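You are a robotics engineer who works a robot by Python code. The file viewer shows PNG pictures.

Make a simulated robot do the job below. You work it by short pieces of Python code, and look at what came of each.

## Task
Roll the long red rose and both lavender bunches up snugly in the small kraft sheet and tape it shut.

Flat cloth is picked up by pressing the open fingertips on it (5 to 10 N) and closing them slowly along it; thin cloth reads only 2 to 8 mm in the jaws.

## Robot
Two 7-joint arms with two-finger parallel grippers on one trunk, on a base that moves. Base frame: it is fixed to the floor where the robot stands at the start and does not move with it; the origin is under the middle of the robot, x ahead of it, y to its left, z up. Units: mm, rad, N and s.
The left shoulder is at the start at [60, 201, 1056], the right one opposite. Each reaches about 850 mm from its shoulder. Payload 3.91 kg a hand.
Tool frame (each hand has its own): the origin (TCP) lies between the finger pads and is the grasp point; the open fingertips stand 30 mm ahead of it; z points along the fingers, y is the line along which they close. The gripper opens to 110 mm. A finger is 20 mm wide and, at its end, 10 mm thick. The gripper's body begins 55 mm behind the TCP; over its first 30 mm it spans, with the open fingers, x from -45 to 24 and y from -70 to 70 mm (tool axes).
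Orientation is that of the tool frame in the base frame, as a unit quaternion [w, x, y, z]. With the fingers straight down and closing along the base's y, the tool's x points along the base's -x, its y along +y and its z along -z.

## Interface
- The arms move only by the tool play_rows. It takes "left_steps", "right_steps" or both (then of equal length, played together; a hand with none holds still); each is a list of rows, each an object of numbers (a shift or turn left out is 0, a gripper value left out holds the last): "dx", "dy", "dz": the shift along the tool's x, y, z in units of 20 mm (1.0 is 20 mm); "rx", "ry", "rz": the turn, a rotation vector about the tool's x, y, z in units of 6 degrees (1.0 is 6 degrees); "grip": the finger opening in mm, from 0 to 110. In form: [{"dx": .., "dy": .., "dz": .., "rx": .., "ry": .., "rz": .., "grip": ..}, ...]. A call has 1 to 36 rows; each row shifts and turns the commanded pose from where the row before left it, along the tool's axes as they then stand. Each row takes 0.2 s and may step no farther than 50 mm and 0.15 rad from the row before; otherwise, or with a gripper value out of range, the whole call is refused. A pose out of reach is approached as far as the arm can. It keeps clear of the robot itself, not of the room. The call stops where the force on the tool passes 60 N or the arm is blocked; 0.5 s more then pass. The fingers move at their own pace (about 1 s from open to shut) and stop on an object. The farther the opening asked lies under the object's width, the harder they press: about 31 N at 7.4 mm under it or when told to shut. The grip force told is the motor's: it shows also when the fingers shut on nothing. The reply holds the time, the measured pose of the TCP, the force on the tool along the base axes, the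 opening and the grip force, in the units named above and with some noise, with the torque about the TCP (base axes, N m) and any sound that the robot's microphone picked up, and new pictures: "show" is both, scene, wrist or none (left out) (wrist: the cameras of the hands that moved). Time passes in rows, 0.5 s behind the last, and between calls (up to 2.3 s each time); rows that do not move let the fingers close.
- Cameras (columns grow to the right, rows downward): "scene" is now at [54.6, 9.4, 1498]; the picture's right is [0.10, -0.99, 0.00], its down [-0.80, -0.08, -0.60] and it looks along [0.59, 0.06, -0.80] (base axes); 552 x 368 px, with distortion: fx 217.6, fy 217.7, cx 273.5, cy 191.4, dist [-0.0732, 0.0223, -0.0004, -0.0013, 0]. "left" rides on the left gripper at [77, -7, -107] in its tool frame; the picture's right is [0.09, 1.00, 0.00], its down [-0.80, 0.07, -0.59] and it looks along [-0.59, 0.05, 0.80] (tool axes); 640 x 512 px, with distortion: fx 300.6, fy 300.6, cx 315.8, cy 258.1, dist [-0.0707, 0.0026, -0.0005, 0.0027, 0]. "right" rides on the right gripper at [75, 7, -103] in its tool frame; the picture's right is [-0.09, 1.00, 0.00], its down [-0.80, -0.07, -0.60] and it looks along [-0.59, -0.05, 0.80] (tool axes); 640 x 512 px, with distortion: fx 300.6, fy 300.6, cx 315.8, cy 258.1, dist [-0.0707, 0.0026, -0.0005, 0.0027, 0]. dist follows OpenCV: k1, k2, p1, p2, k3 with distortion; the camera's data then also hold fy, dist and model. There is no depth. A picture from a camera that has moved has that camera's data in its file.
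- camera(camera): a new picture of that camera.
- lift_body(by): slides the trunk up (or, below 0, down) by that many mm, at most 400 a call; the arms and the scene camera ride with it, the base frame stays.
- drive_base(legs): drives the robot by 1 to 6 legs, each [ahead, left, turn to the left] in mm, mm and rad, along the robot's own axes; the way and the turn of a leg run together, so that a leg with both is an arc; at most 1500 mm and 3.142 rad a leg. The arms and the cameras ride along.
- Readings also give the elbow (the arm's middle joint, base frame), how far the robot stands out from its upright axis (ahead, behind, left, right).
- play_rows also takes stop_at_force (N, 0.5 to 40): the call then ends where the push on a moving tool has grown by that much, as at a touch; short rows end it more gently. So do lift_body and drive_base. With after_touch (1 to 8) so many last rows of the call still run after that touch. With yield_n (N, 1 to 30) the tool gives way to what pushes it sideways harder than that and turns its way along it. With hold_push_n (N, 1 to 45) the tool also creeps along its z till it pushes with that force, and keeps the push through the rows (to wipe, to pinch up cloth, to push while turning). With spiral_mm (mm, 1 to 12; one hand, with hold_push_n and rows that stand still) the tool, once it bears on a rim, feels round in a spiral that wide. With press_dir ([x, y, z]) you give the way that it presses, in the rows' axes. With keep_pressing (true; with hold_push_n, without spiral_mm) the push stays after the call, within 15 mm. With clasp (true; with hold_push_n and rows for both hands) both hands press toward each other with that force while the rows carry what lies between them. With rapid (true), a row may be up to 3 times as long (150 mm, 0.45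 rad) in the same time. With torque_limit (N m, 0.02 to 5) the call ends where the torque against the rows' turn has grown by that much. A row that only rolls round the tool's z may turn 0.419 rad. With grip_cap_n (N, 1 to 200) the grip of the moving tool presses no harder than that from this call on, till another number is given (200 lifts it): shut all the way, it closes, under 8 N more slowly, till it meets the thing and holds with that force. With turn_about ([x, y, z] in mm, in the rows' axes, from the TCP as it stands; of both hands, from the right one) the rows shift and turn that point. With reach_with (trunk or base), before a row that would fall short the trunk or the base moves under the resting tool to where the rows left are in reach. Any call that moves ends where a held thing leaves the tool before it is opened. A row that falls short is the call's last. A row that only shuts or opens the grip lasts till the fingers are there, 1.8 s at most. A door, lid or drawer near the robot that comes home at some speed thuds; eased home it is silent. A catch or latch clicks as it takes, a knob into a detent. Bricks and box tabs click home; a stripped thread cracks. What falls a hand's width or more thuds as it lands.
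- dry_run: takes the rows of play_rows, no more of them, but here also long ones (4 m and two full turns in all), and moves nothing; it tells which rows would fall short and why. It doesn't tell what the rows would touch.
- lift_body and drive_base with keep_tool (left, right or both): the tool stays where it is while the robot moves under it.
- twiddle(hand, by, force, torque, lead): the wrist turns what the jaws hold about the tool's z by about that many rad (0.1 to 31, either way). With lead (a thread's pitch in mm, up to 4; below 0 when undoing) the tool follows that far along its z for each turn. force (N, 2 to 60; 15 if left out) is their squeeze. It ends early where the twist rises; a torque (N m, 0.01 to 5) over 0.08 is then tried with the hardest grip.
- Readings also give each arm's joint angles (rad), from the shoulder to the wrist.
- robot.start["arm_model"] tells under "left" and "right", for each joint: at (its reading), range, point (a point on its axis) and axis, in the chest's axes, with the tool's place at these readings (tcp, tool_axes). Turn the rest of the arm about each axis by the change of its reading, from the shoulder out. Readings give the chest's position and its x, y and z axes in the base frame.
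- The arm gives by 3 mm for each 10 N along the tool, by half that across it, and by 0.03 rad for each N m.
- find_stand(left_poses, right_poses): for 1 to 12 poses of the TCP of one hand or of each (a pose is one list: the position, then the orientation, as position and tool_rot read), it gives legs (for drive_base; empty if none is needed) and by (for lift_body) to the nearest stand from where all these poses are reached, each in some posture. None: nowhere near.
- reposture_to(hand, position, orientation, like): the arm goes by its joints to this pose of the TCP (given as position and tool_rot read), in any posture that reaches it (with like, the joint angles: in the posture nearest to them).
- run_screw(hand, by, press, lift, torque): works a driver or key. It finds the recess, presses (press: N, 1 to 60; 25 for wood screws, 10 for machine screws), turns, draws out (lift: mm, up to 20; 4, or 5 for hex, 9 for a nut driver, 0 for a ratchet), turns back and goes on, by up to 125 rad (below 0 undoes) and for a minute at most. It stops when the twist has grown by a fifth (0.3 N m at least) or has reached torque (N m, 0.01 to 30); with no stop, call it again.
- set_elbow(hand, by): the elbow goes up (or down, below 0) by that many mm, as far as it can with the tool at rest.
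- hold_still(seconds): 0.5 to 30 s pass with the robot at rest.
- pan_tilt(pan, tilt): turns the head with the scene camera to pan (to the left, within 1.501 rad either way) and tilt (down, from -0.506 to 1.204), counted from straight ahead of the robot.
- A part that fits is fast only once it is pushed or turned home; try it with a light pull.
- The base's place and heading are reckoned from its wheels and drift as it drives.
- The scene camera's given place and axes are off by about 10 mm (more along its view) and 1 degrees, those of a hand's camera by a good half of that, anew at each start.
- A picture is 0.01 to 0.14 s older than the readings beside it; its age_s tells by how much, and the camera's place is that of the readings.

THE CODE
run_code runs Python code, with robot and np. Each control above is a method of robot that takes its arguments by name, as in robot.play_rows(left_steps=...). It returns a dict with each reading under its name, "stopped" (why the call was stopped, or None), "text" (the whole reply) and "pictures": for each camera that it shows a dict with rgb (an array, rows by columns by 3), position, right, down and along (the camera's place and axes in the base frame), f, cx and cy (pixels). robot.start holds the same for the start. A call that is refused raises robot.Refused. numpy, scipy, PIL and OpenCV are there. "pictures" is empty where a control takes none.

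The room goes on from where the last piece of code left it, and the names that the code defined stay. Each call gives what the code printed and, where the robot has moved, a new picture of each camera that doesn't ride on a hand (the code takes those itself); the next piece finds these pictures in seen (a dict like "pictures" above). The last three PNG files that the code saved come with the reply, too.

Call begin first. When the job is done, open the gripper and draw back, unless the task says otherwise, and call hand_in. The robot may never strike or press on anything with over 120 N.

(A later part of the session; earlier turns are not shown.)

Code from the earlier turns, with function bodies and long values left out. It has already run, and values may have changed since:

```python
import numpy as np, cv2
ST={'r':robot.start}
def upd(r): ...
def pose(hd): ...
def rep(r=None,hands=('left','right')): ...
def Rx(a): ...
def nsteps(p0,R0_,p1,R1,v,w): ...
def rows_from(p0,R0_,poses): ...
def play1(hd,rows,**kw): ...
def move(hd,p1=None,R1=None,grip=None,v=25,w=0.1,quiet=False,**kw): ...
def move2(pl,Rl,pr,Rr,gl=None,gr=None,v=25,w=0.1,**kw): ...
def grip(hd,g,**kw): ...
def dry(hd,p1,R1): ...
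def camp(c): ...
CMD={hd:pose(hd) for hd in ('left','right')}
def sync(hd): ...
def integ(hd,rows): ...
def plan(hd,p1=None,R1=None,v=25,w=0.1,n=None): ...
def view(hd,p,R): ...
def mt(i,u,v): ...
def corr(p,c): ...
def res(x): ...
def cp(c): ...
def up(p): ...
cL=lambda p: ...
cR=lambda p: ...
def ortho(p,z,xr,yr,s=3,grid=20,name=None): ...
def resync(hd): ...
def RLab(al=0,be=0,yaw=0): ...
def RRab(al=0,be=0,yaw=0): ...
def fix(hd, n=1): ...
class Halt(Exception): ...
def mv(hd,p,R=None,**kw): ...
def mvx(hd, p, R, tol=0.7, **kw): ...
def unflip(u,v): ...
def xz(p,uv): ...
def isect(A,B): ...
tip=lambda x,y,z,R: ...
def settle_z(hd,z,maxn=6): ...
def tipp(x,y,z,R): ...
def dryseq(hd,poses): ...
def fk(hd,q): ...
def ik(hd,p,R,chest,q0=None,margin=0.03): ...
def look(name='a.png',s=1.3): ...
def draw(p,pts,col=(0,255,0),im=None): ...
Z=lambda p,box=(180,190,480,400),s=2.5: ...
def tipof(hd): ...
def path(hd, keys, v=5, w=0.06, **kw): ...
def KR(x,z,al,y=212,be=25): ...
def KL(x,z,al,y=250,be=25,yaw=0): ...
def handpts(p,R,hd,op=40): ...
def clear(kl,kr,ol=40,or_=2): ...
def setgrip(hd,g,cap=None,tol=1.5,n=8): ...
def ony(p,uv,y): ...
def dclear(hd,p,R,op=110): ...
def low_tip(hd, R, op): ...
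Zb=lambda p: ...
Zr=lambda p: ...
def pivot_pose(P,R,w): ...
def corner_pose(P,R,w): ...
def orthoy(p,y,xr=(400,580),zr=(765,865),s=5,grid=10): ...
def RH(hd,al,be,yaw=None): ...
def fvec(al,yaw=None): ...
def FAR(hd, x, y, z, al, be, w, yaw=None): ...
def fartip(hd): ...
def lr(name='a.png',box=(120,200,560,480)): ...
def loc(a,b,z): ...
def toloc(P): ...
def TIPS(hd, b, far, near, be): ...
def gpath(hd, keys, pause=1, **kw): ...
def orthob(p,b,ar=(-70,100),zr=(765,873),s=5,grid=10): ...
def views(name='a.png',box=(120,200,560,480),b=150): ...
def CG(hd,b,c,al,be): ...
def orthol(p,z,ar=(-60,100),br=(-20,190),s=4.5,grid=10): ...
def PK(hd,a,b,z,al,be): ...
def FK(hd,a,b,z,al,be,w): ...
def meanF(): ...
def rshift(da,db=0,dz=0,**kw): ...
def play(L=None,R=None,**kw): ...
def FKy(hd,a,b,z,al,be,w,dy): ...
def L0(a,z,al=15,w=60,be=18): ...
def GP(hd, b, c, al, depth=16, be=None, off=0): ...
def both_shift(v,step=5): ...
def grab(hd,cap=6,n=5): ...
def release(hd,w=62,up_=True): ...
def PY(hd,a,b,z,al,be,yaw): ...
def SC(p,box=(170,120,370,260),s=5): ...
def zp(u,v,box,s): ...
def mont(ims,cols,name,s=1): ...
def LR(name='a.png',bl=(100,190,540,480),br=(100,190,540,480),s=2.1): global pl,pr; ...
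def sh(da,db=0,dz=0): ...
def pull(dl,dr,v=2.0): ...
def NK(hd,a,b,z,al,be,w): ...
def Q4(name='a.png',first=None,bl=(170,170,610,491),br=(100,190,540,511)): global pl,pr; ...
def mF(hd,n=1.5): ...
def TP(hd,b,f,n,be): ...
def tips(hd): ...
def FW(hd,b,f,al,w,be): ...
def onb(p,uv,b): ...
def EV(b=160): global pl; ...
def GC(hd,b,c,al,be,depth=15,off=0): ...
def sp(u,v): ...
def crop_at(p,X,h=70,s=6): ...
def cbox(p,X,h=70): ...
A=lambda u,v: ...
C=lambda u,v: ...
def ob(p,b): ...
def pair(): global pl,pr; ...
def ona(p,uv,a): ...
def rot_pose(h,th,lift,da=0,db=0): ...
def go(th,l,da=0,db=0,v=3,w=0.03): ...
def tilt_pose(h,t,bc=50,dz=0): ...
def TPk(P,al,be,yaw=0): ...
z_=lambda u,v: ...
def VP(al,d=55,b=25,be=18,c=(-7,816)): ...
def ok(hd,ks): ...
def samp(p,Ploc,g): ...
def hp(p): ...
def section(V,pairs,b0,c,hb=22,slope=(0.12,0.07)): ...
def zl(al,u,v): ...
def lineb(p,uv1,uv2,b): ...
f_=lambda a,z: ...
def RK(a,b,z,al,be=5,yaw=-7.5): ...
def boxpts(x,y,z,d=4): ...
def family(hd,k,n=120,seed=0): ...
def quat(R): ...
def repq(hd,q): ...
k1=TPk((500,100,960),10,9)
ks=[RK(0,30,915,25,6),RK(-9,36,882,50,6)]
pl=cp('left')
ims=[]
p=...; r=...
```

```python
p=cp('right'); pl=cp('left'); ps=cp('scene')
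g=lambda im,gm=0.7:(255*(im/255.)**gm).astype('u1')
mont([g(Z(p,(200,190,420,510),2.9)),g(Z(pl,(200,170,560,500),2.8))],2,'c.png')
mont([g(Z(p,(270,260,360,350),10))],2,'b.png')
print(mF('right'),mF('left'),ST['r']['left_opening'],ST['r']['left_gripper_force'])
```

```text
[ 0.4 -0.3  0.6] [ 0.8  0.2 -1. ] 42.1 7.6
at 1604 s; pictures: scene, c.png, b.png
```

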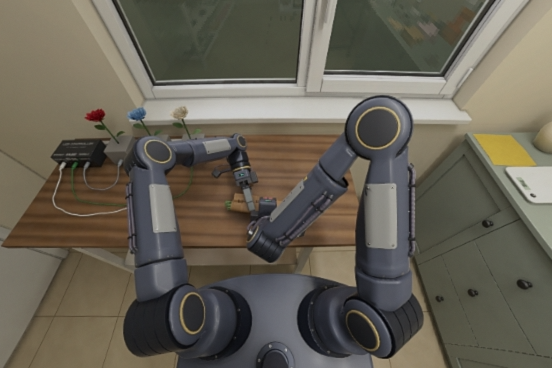

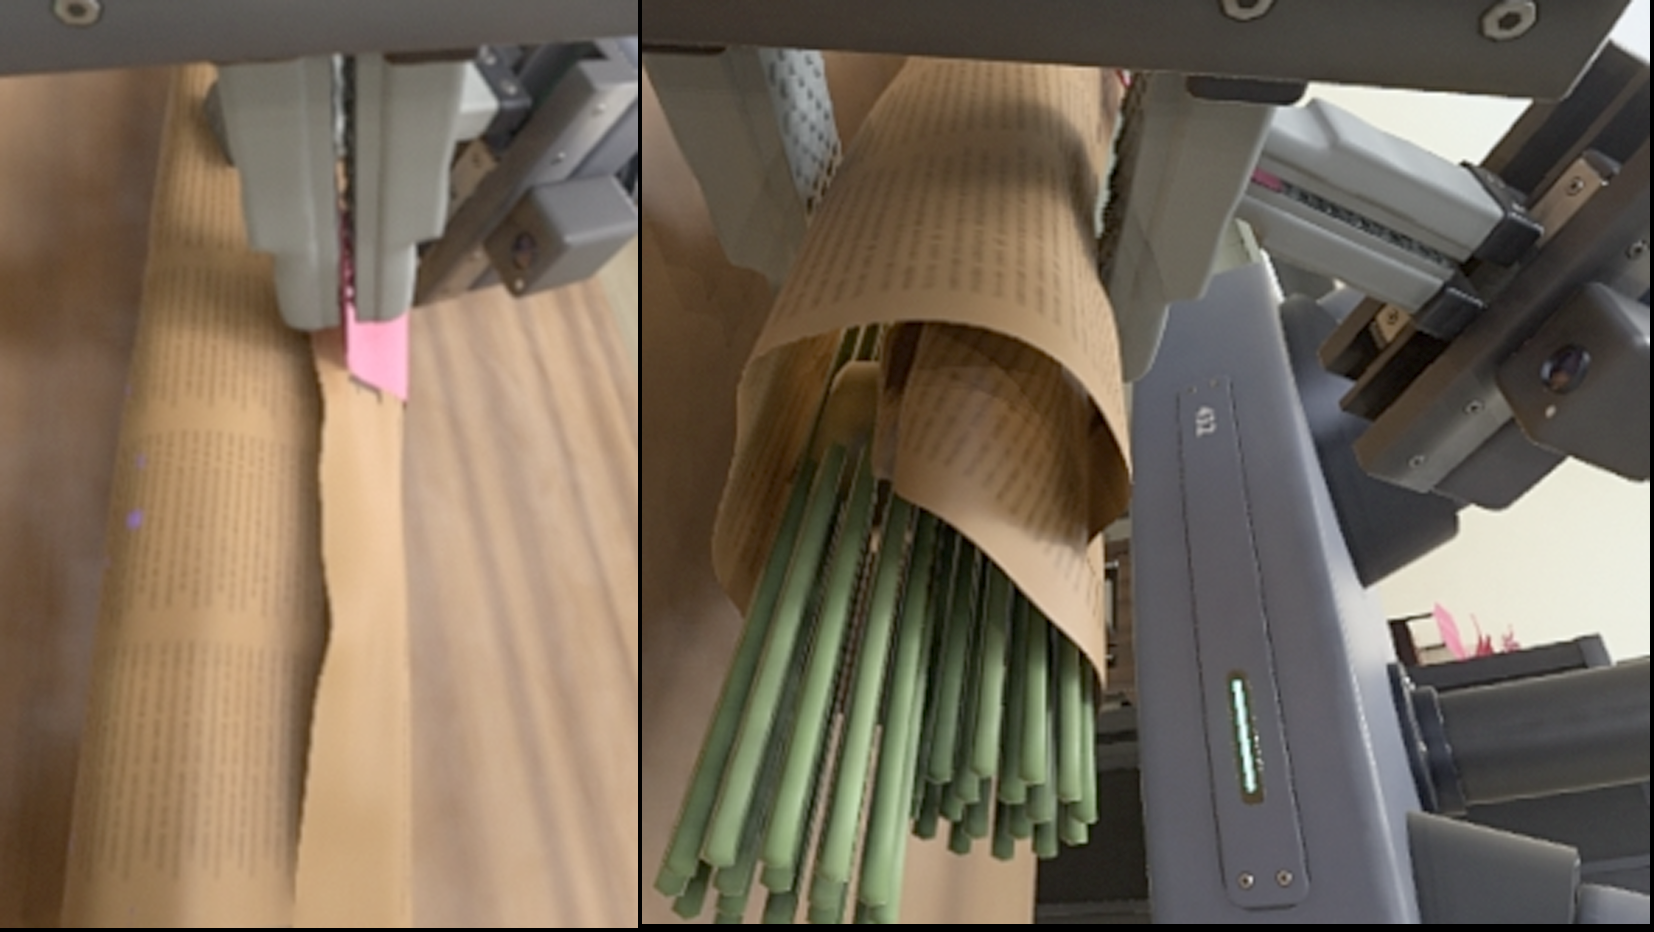

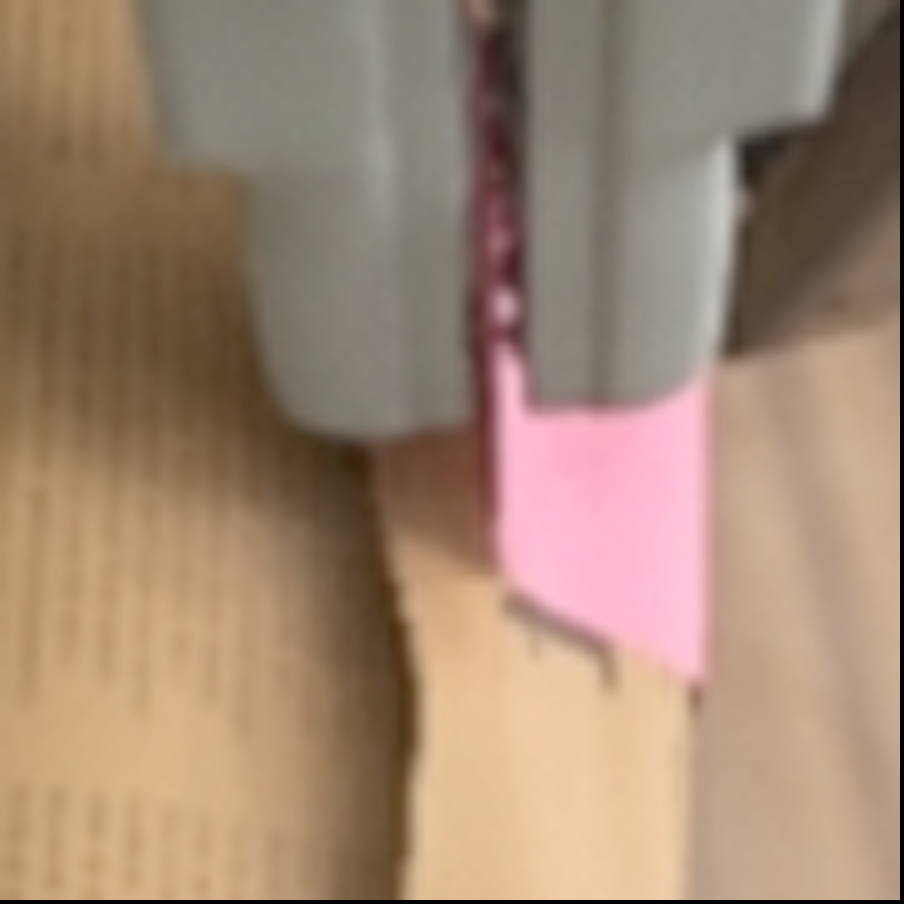

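```python
b3=(270,260,360,350)
for nm,uv in [('exit',(490,430)),('kink',(500,580)),('end',(702,682)),('seam',(412,660)),('seam2',(400,560)),('t top',(505,603)),('t foot',(610,680))]:
    print(nm,[onb(p,zp(*uv,b3,10),b) for b in (21,24,27)])
mont([g(orthob(p,24,(-50,45),(800,885),10))],1,'c.png')
```

```text
exit [array([-20.7,  21. , 862.7]), array([-16. ,  24. , 859.3]), array([-11.2,  27. , 855.9])]
kink [array([ -6.6,  21. , 851.4]), array([ -1.2,  24. , 847.5]), array([  4.2,  27. , 843.6])]
end [array([ 16.2,  21. , 848.6]), array([ 22.6,  24. , 844.5]), array([ 28.9,  27. , 840.5])]
seam [array([ -3. ,  21. , 841.6]), array([  2.6,  24. , 837.3]), array([  8.1,  27. , 832.9])]
seam2 [array([-13.5,  21. , 850.1]), array([ -8.5,  24. , 846.2]), array([ -3.4,  27. , 842.2])]
t top [array([ -4. ,  21. , 849.6]), array([  1.5,  24. , 845.6]), array([  7. ,  27. , 841.6])]
t foot [array([ 10.5,  21. , 845.8]), array([ 16.6,  24. , 841.6]), array([ 22.7,  27. , 837.5])]
at 1604 s; pictures: c.png
```

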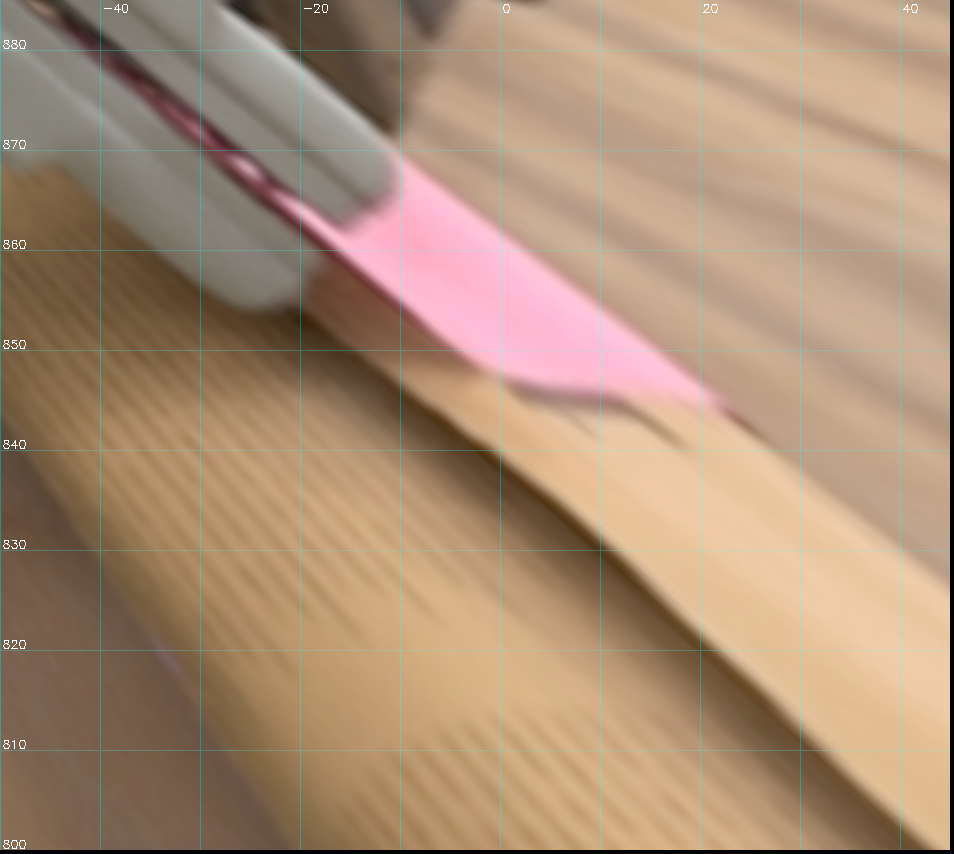

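```python
ims=[]
for a,z,al in ((-15,855,50),(-19,852,48),(-22,848,45)):
    r=path('right',[RK(a,37.5,z,al,6)],v=2.5); F=mF('right',1.0)
    p=cp('right'); ims.append(g(Z(p,(225,230,375,450),4.1),0.8)); print(toloc(tipof('right')),F)
mont(ims,3,'c.png')
mont([g(orthob(p,26,(-50,45),(800,885),10))],1,'b.png')
```

```text
right p [426.7 217.1 875.1] z [ 0.77  0.01 -0.64] y [-0.64  0.08 -0.76] F [-0.2, 0.9, 0.4] open 1.7 gf 19.2
[-16.   37.3 855.8] [ 0.8 -0.1 -0.1]
right p [423.9 216.8 871.3] z [ 0.75  0.01 -0.67] y [-0.66  0.08 -0.74] F [0.7, -0.2, -0.4] open 1.7 gf 18.4
[-19.5  37.  851.4] [ 0.8  1.2 -0.8]
right p [421.9 217.8 867.8] z [ 0.71  0.01 -0.71] y [-0.7   0.09 -0.71] F [-1.0, 0.7, -0.1] open 1.7 gf 18.7
[-22.7  37.8 846.5] [ 0.  -0.3  0.8]
at 1610 s; pictures: scene, c.png, b.png
```

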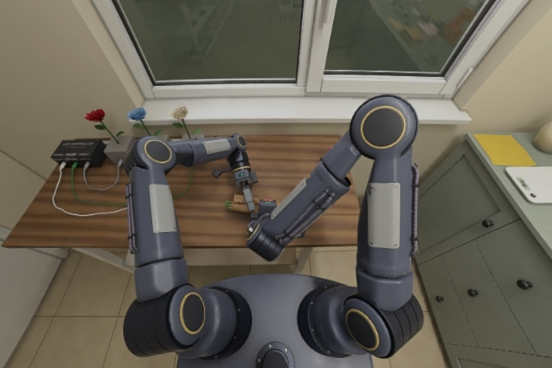

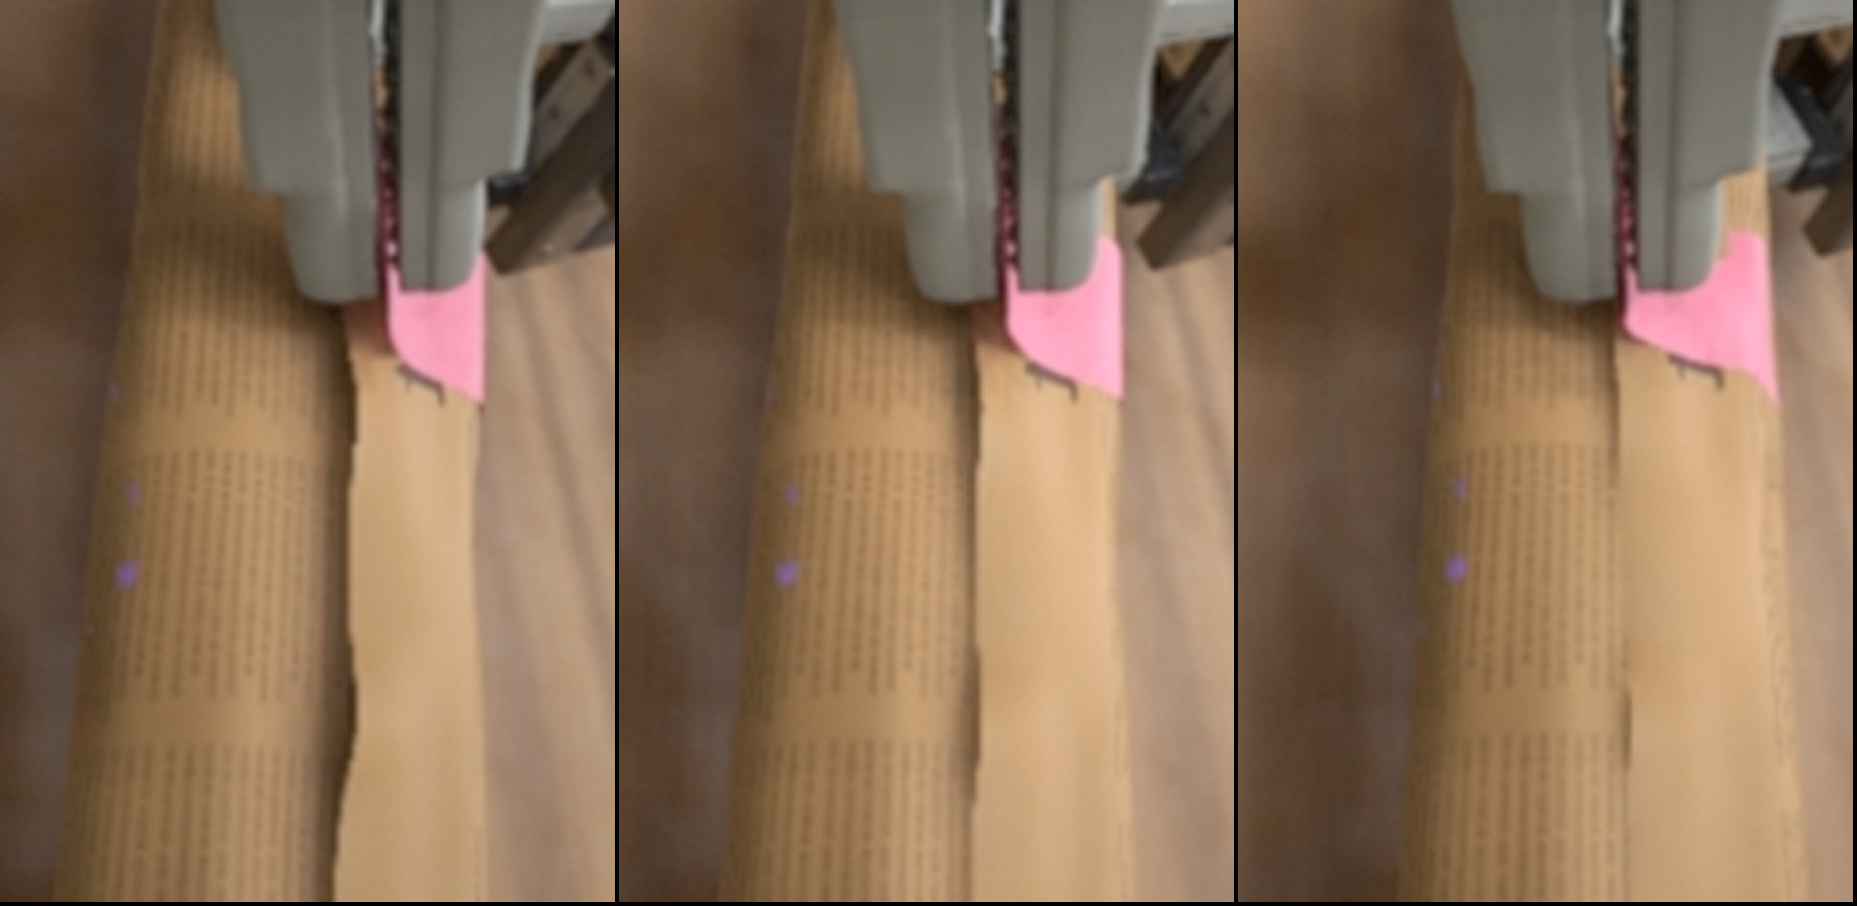

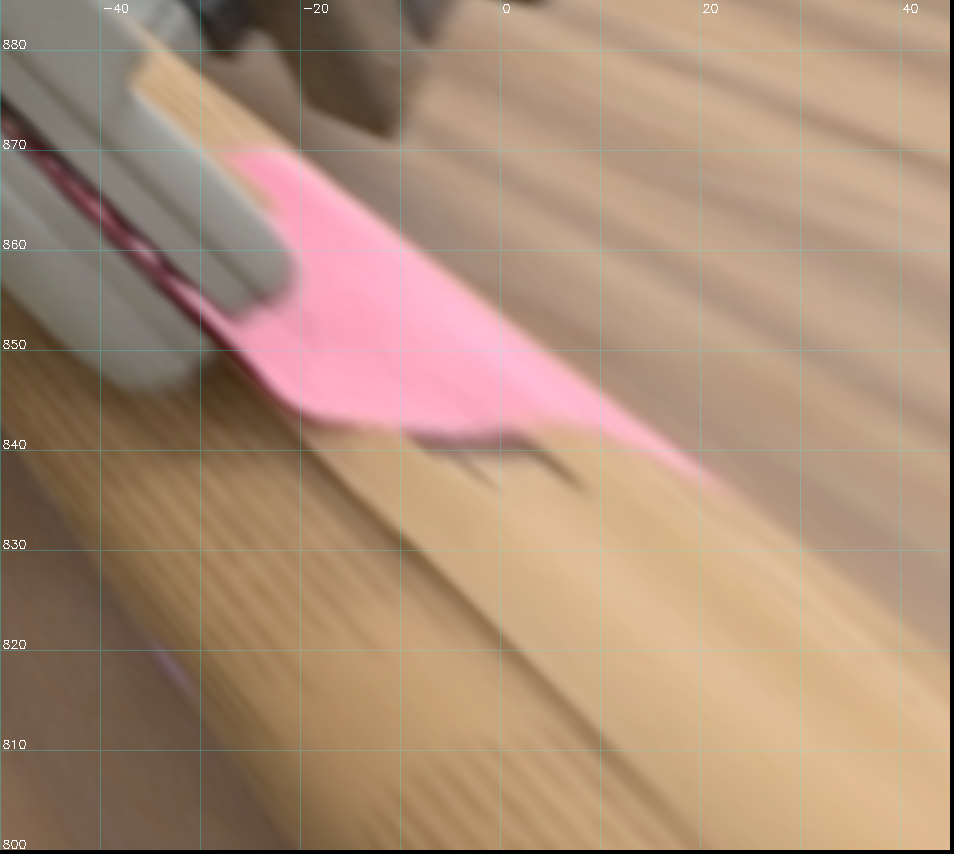

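```python
def orthn(p,al,c=(-20,838),sr=(-30,45),br=(-40,70),s=7):
    # view on the plane through c with normal leaning al to the rear
    r_=np.radians(al); t=np.array([np.cos(r_),np.sin(r_)])
    S,B=np.meshgrid(np.arange(sr[0],sr[1],1/s),np.arange(br[1],br[0],-1/s))
    P=np.stack([c[0]+S*t[0],B,c[1]+S*t[1]],-1)
    im=samp(p,P,p['rgb']); im=g(im,0.8); o=im.copy()
    for x in range(int(np.ceil(sr[0]/10))*10,int(sr[1]),10):
        c_=int((x-sr[0])*s); cv2.line(o,(c_,0),(c_,im.shape[0]),(0,255,255),1); [cv2.putText(q,str(x),(c_+2,12),0,0.4,(255,255,255),1) for q in (im,o)]
    for y in range(int(np.ceil(br[0]/10))*10,int(br[1]),10):
        r2=int((br[1]-y)*s); cv2.line(o,(0,r2),(im.shape[1],r2),(0,255,255),1); [cv2.putText(q,str(y),(2,r2-2),0,0.4,(255,255,255),1) for q in (im,o)]
    return cv2.addWeighted(im,0.8,o,0.2,0)
ims=[orthn(p,40)]
for a,z,al in ((-24.5,845,45),(-27,842.5,45)):
    r=path('right',[RK(a,37.8,z,al,6)],v=2); F=mF('right',2.0)
    p=cp('right'); ims.append(orthn(p,40)); print(toloc(tipof('right')),F)
mont(ims,3,'c.png',1.15)
```

```text
right p [419.3 218.2 866. ] z [ 0.71  0.01 -0.71] y [-0.7   0.09 -0.71] F [1.1, 0.0, -0.8] open 1.7 gf 18.8
[-25.3  38.3 844.9] [ 0.7  0.8 -0.3]
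right p [418.1 217.  863.3] z [ 0.71  0.01 -0.7 ] y [-0.7   0.08 -0.71] F [2.2, 0.9, 0.0] open 1.7 gf 18.6
[-26.5  37.1 842.1] [2.4 1.2 0.6]
at 1615 s; pictures: scene, c.png
```

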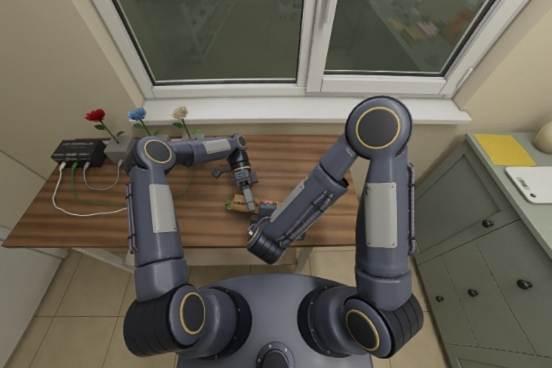

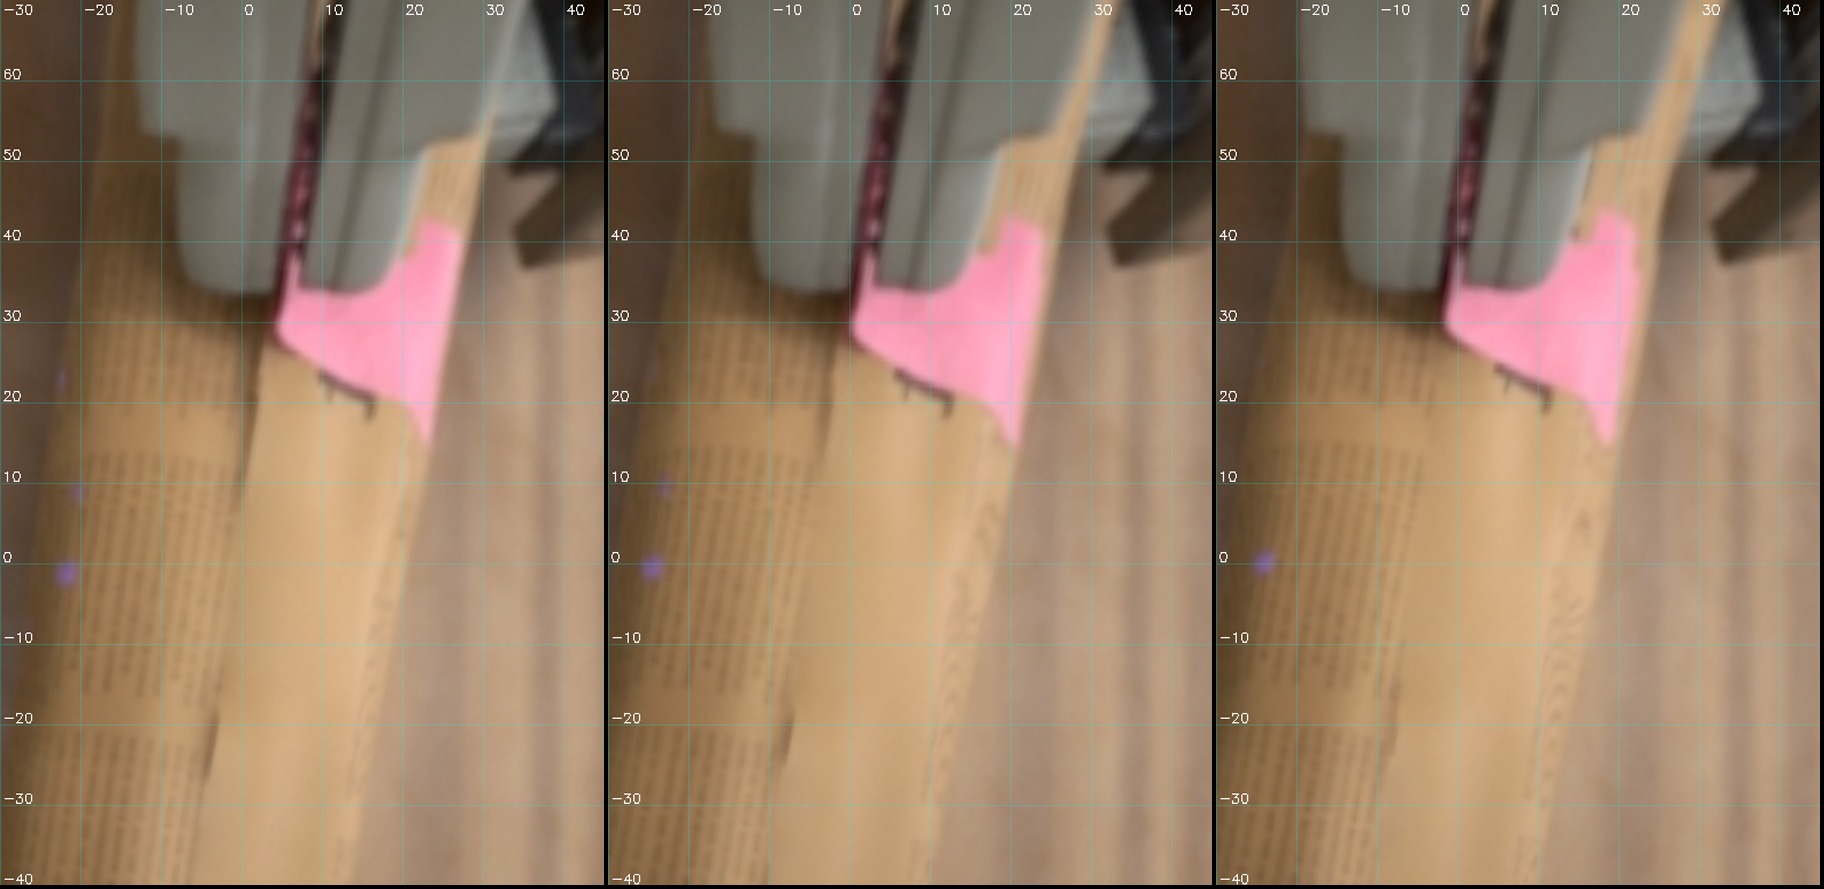

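```python
ims=[]
for a,z,al in ((-26,842,27),(-25,839.5,25),(-24.3,837.8,25)):
    k=RK(a,37.8,z,al,6); print(clear(pose('left'),k,42,2))
    r=path('right',[k],v=2,w=0.05); F=mF('right',2.0)
    p=cp('right'); ims.append(orthn(p,30)); print(toloc(tipof('right')),F, mF('left',0.5),ST['r']['left_opening'])
    if np.linalg.norm(F)>4: break
mont(ims,3,'c.png',1.15)
```

```text
(28.1, 6.4, 56.1)
right p [426.2 217.3 869.1] z [ 0.46  0.04 -0.89] y [-0.88  0.11 -0.45] F [1.5, 0.6, 0.0] open 1.7 gf 19.0
[-25.9  38.2 842.3] [1.9 1.1 0.9] [-2.  -1.7 -1.6] 41.8
(28.3, 6.4, 53.9)
right p [426.8 216.6 866.7] z [ 0.43  0.05 -0.9 ] y [-0.9   0.11 -0.43] F [1.4, 1.0, 1.4] open 1.7 gf 19.2
[-26.1  38.  839.9] [2.1 0.7 1. ] [-1.8 -0.  -1.3] 41.8
(28.3, 6.2, 52.2)
right p [427.5 216.2 864. ] z [ 0.43  0.05 -0.9 ] y [-0.9   0.11 -0.43] F [2.3, 0.8, 0.7] open 1.7 gf 18.8
[-25.   37.3 836.7] [1.4 1.6 0.3] [-1.1 -1.4 -0.4] 41.8
at 1626 s; pictures: scene, c.png
```

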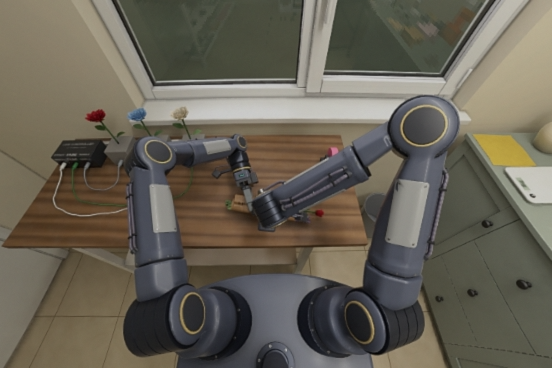

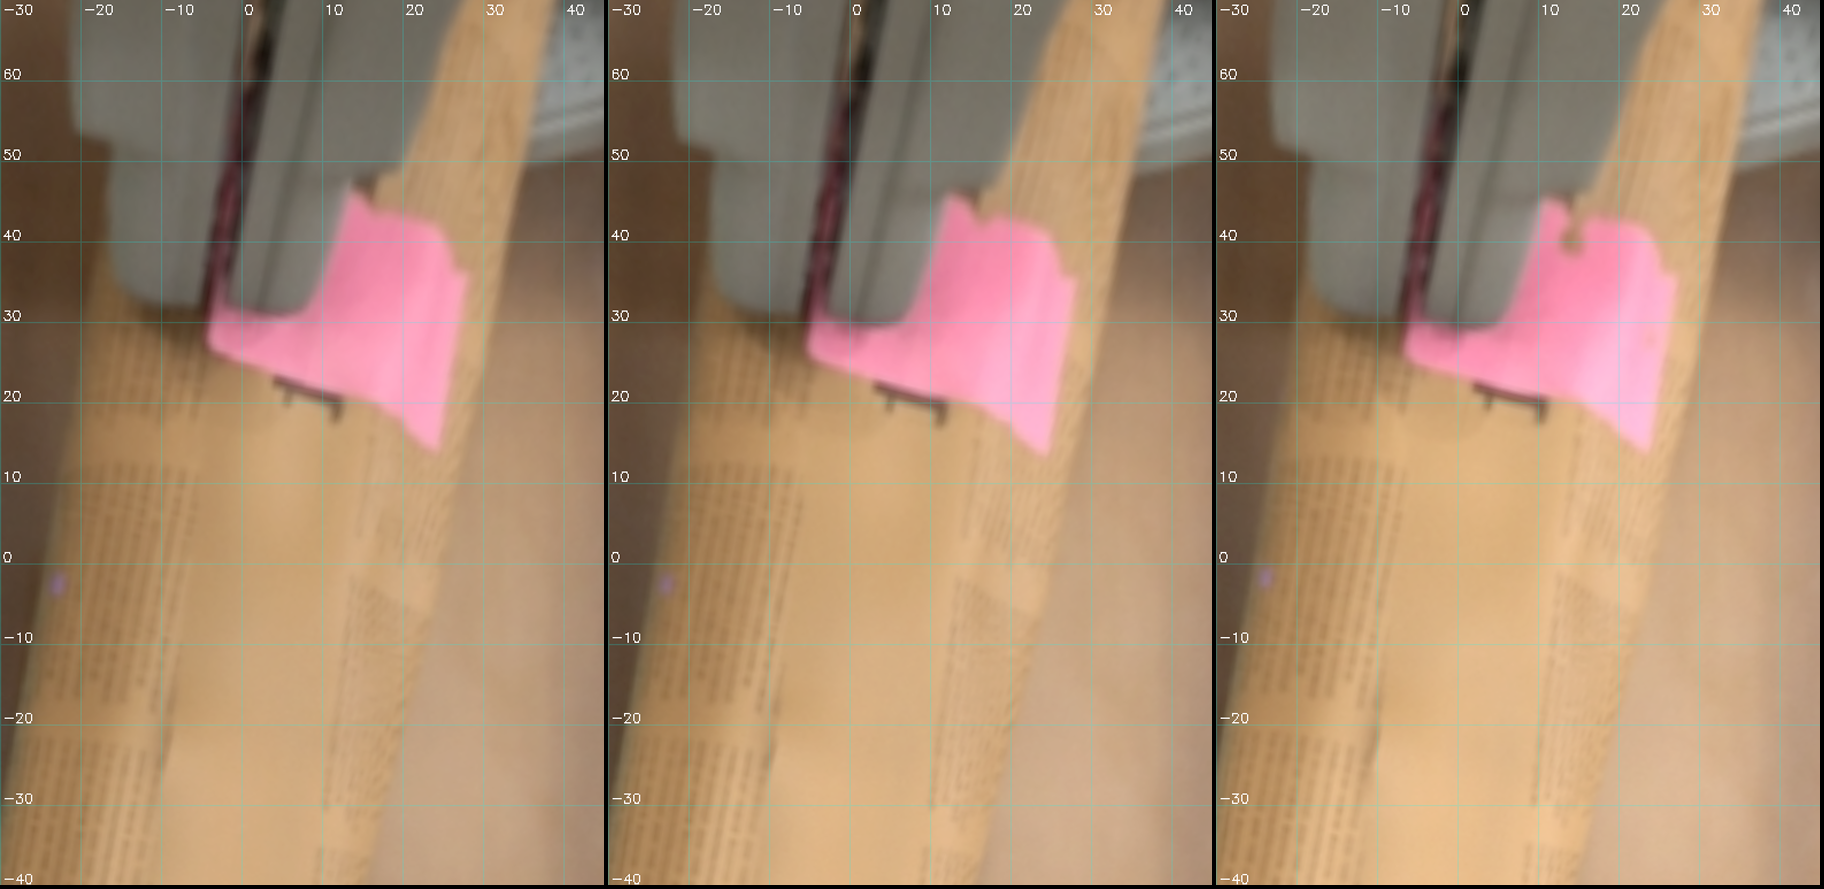

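```python
r=path('right',[RK(-23.6,38.2,835.8,25,6)],v=2,w=0.05); F=mF('right',2.0); print(toloc(tipof('right')),F, mF('left',1.5),ST['r']['left_opening'])
p=cp('right'); pl=cp('left'); ps=cp('scene')
mont([g(Z(p,(200,190,420,510),2.9)),g(Z(pl,(200,170,560,500),2.8))],2,'c.png')
mont([g(Z(p,(270,260,360,350),10))],2,'b.png')
```

```text
right p [427.8 216.2 863.6] z [ 0.43  0.05 -0.9 ] y [-0.9   0.11 -0.43] F [1.8, 1.6, 0.4] open 1.7 gf 19.1
[-25.1  37.6 836.7] [1.2 0.1 0.5] [-0.5 -0.  -0.7] 41.8
at 1630 s; pictures: scene, c.png, b.png
```

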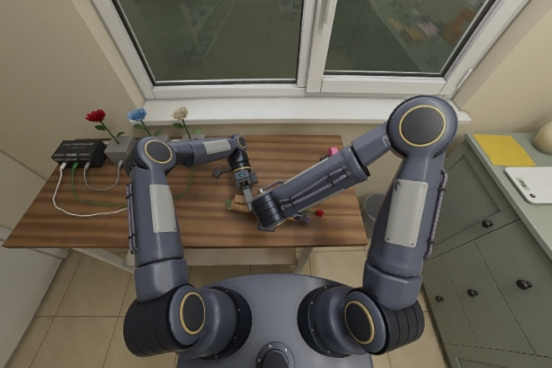

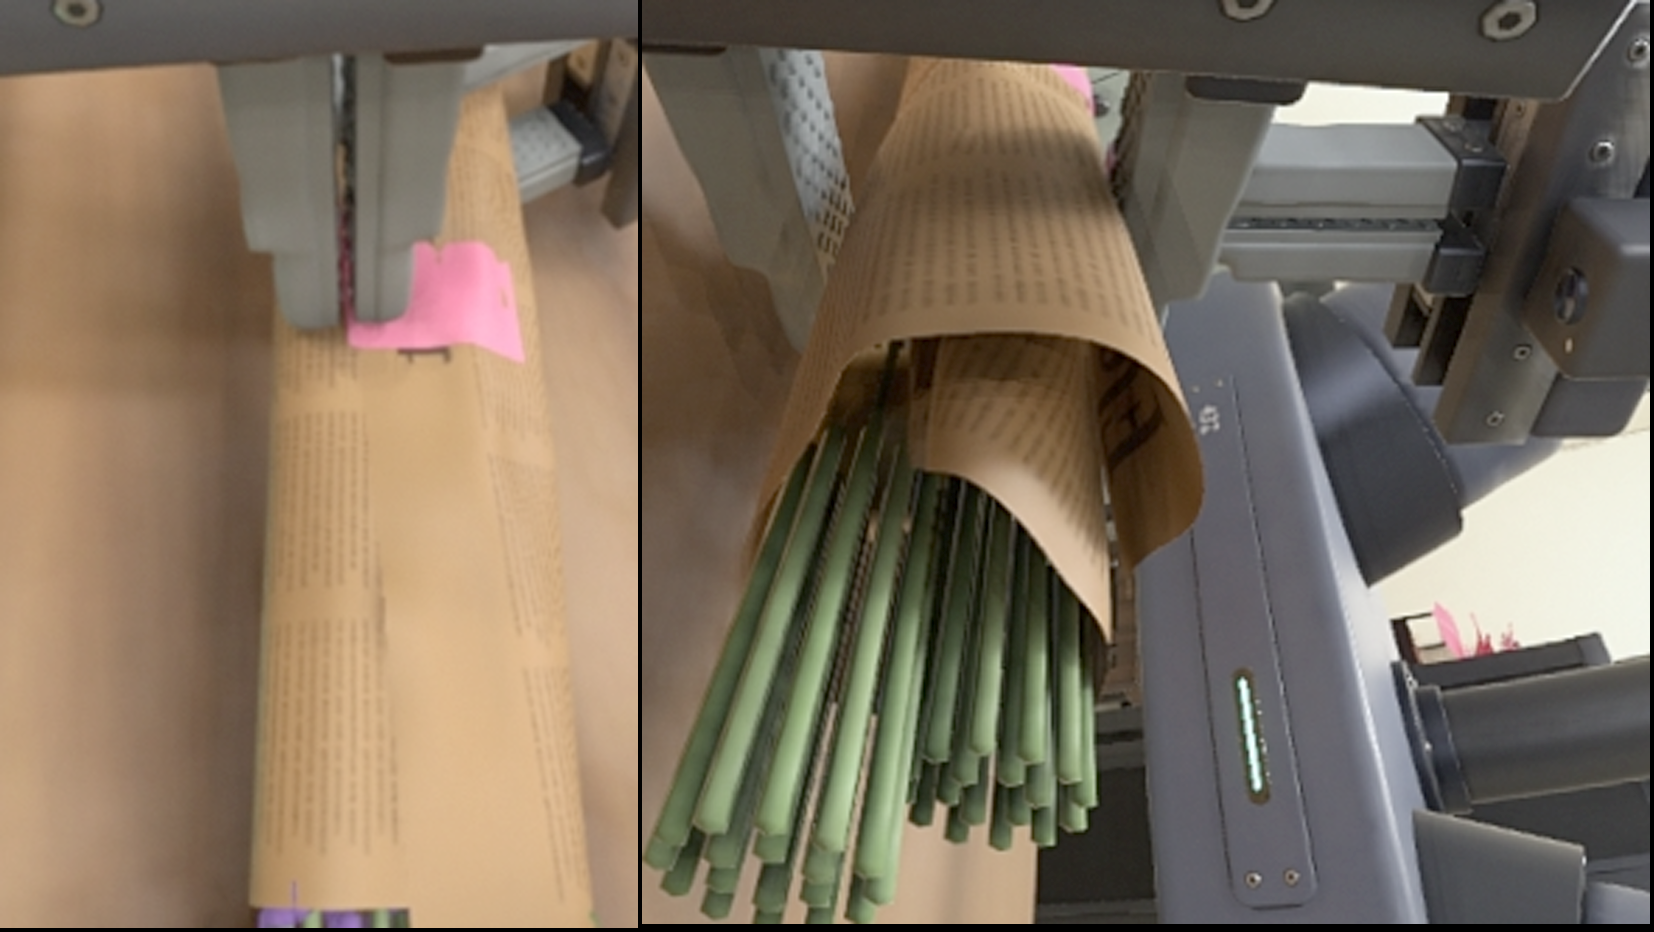

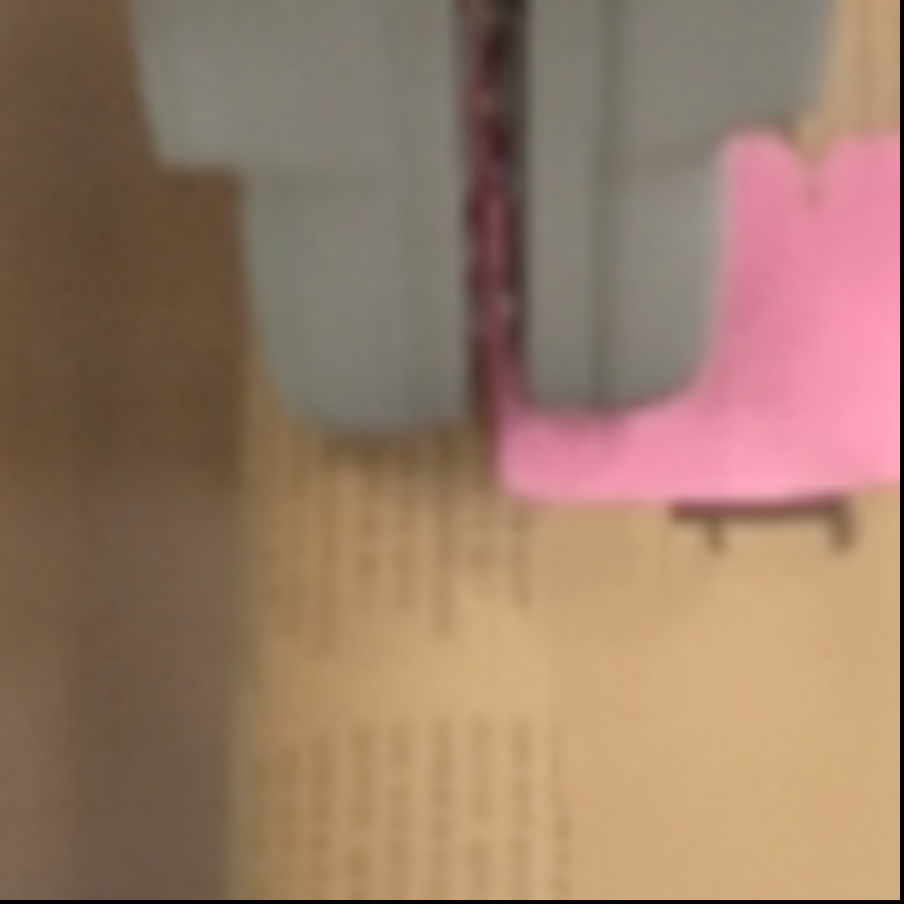

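```python
p0,R0=CMD['right']; p0=p0.copy()
def FO(w,p0=p0,R0=R0): return (p0+(w-1.7)/2*R0[:,1],R0,w)
ims=[]
for ws in ([5.5],[9,13],[17,21]):
    gpath('right',[FO(w) for w in ws],pause=2); F=mF('right',1.0); print(F)
    p=cp('right'); ims.append(g(Z(p,(255,240,385,380),4.7)))
mont(ims,3,'c.png')
```

```text
right p [426.5 217.6 862.7] z [ 0.43  0.05 -0.9 ] y [-0.9   0.11 -0.42] F [-0.8, 0.1, 0.0] open 8.5 gf 0.1
tips [array([-22.6,  38.4, 837.4]), array([-30.3,  39.3, 833.8])]
[-0.5  0.6  1.6]
right p [421.5 217.3 861.1] z [ 0.43  0.05 -0.9 ] y [-0.9   0.11 -0.43] F [1.4, -0.5, 0.7] open 12.8 gf 0.5
tips [array([-25.6,  37.8, 836.8]), array([-37. ,  39.1, 831.4])]
[ 1.  -0.8  0.7]
right p [418.8 217.2 860.2] z [ 0.43  0.05 -0.9 ] y [-0.9   0.11 -0.42] F [0.5, -0.1, 0.1] open 20.7 gf 0.0
tips [array([-24.7,  37.3, 837.6]), array([-43.3,  39.4, 828.8])]
[0.6 0.4 0.2]
at 1637 s; pictures: scene, c.png
```

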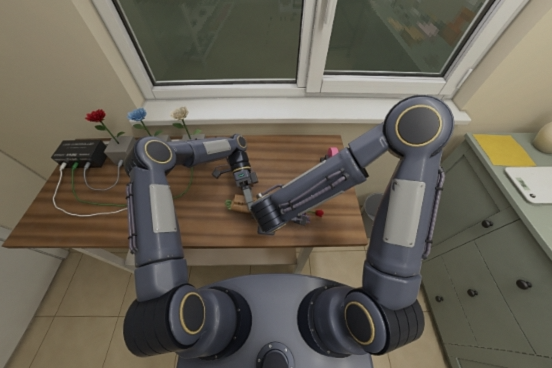

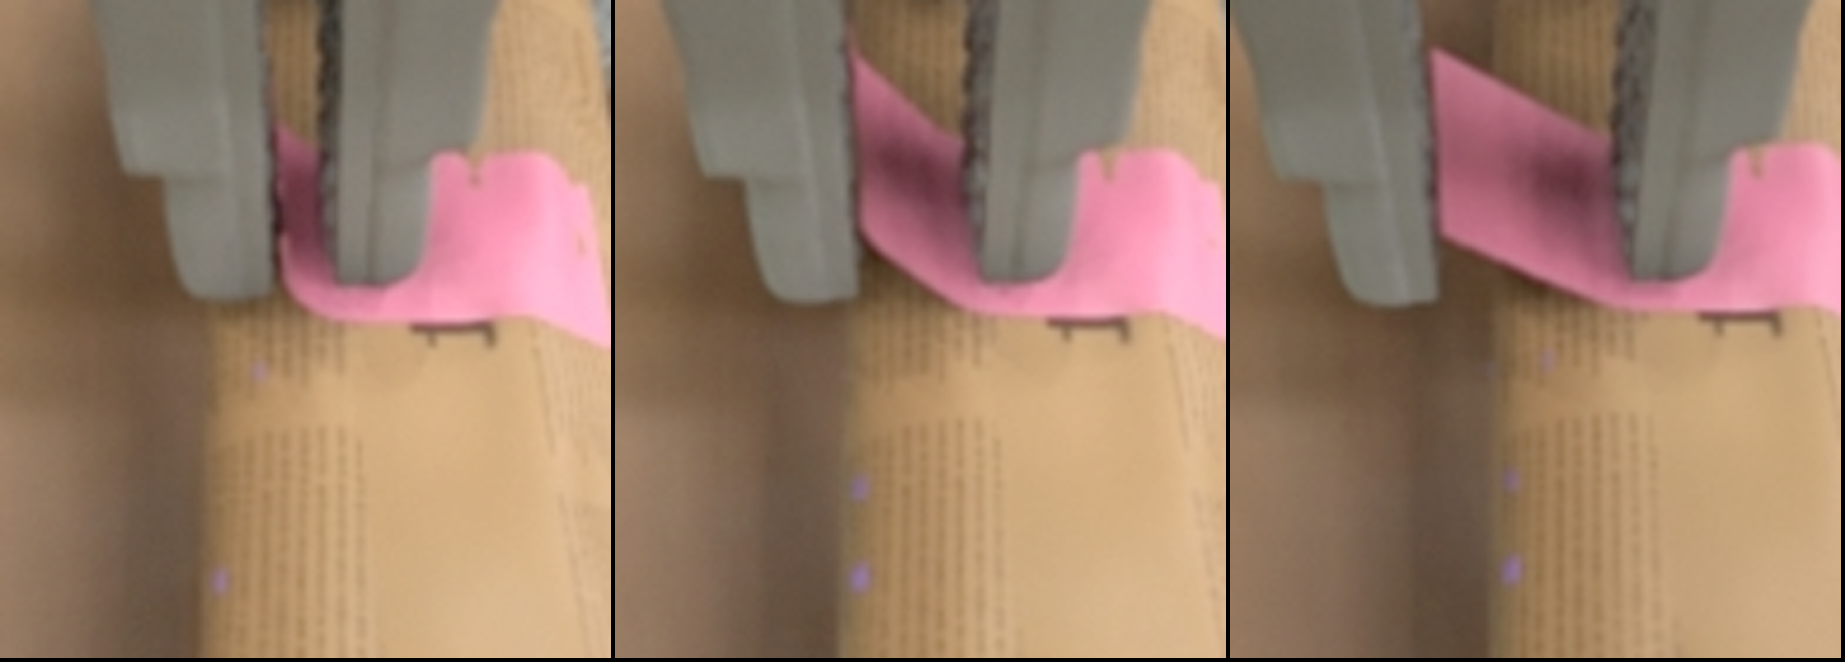

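```python
ims=[]
for ws in ([25,29],[33,38]):
    gpath('right',[FO(w) for w in ws],pause=2); F=mF('right',1.0); print(F)
    p=cp('right'); ims.append(g(Z(p,(245,240,405,380),5.5)))
mont(ims,2,'c.png')
mont([g(orthob(p,27,(-70,25),(795,880),10))],1,'b.png')
```

```text
right p [415.4 217.8 857.1] z [ 0.43  0.05 -0.9 ] y [-0.9   0.11 -0.42] F [-0.2, 0.3, 0.6] open 29.0 gf 0.0
tips [array([-24.4,  37.4, 836.2]), array([-50.6,  40.4, 823.9])]
[0.1 0.8 1. ]
right p [412.2 219.4 855.7] z [ 0.43  0.05 -0.9 ] y [-0.9   0.11 -0.42] F [-0.4, -0.2, 0.3] open 37.9 gf 0.1
tips [array([-23.7,  38.5, 836.6]), array([-57.9,  42.5, 820.6])]
[-0.2  0.4 -0.3]
at 1644 s; pictures: scene, c.png, b.png
```

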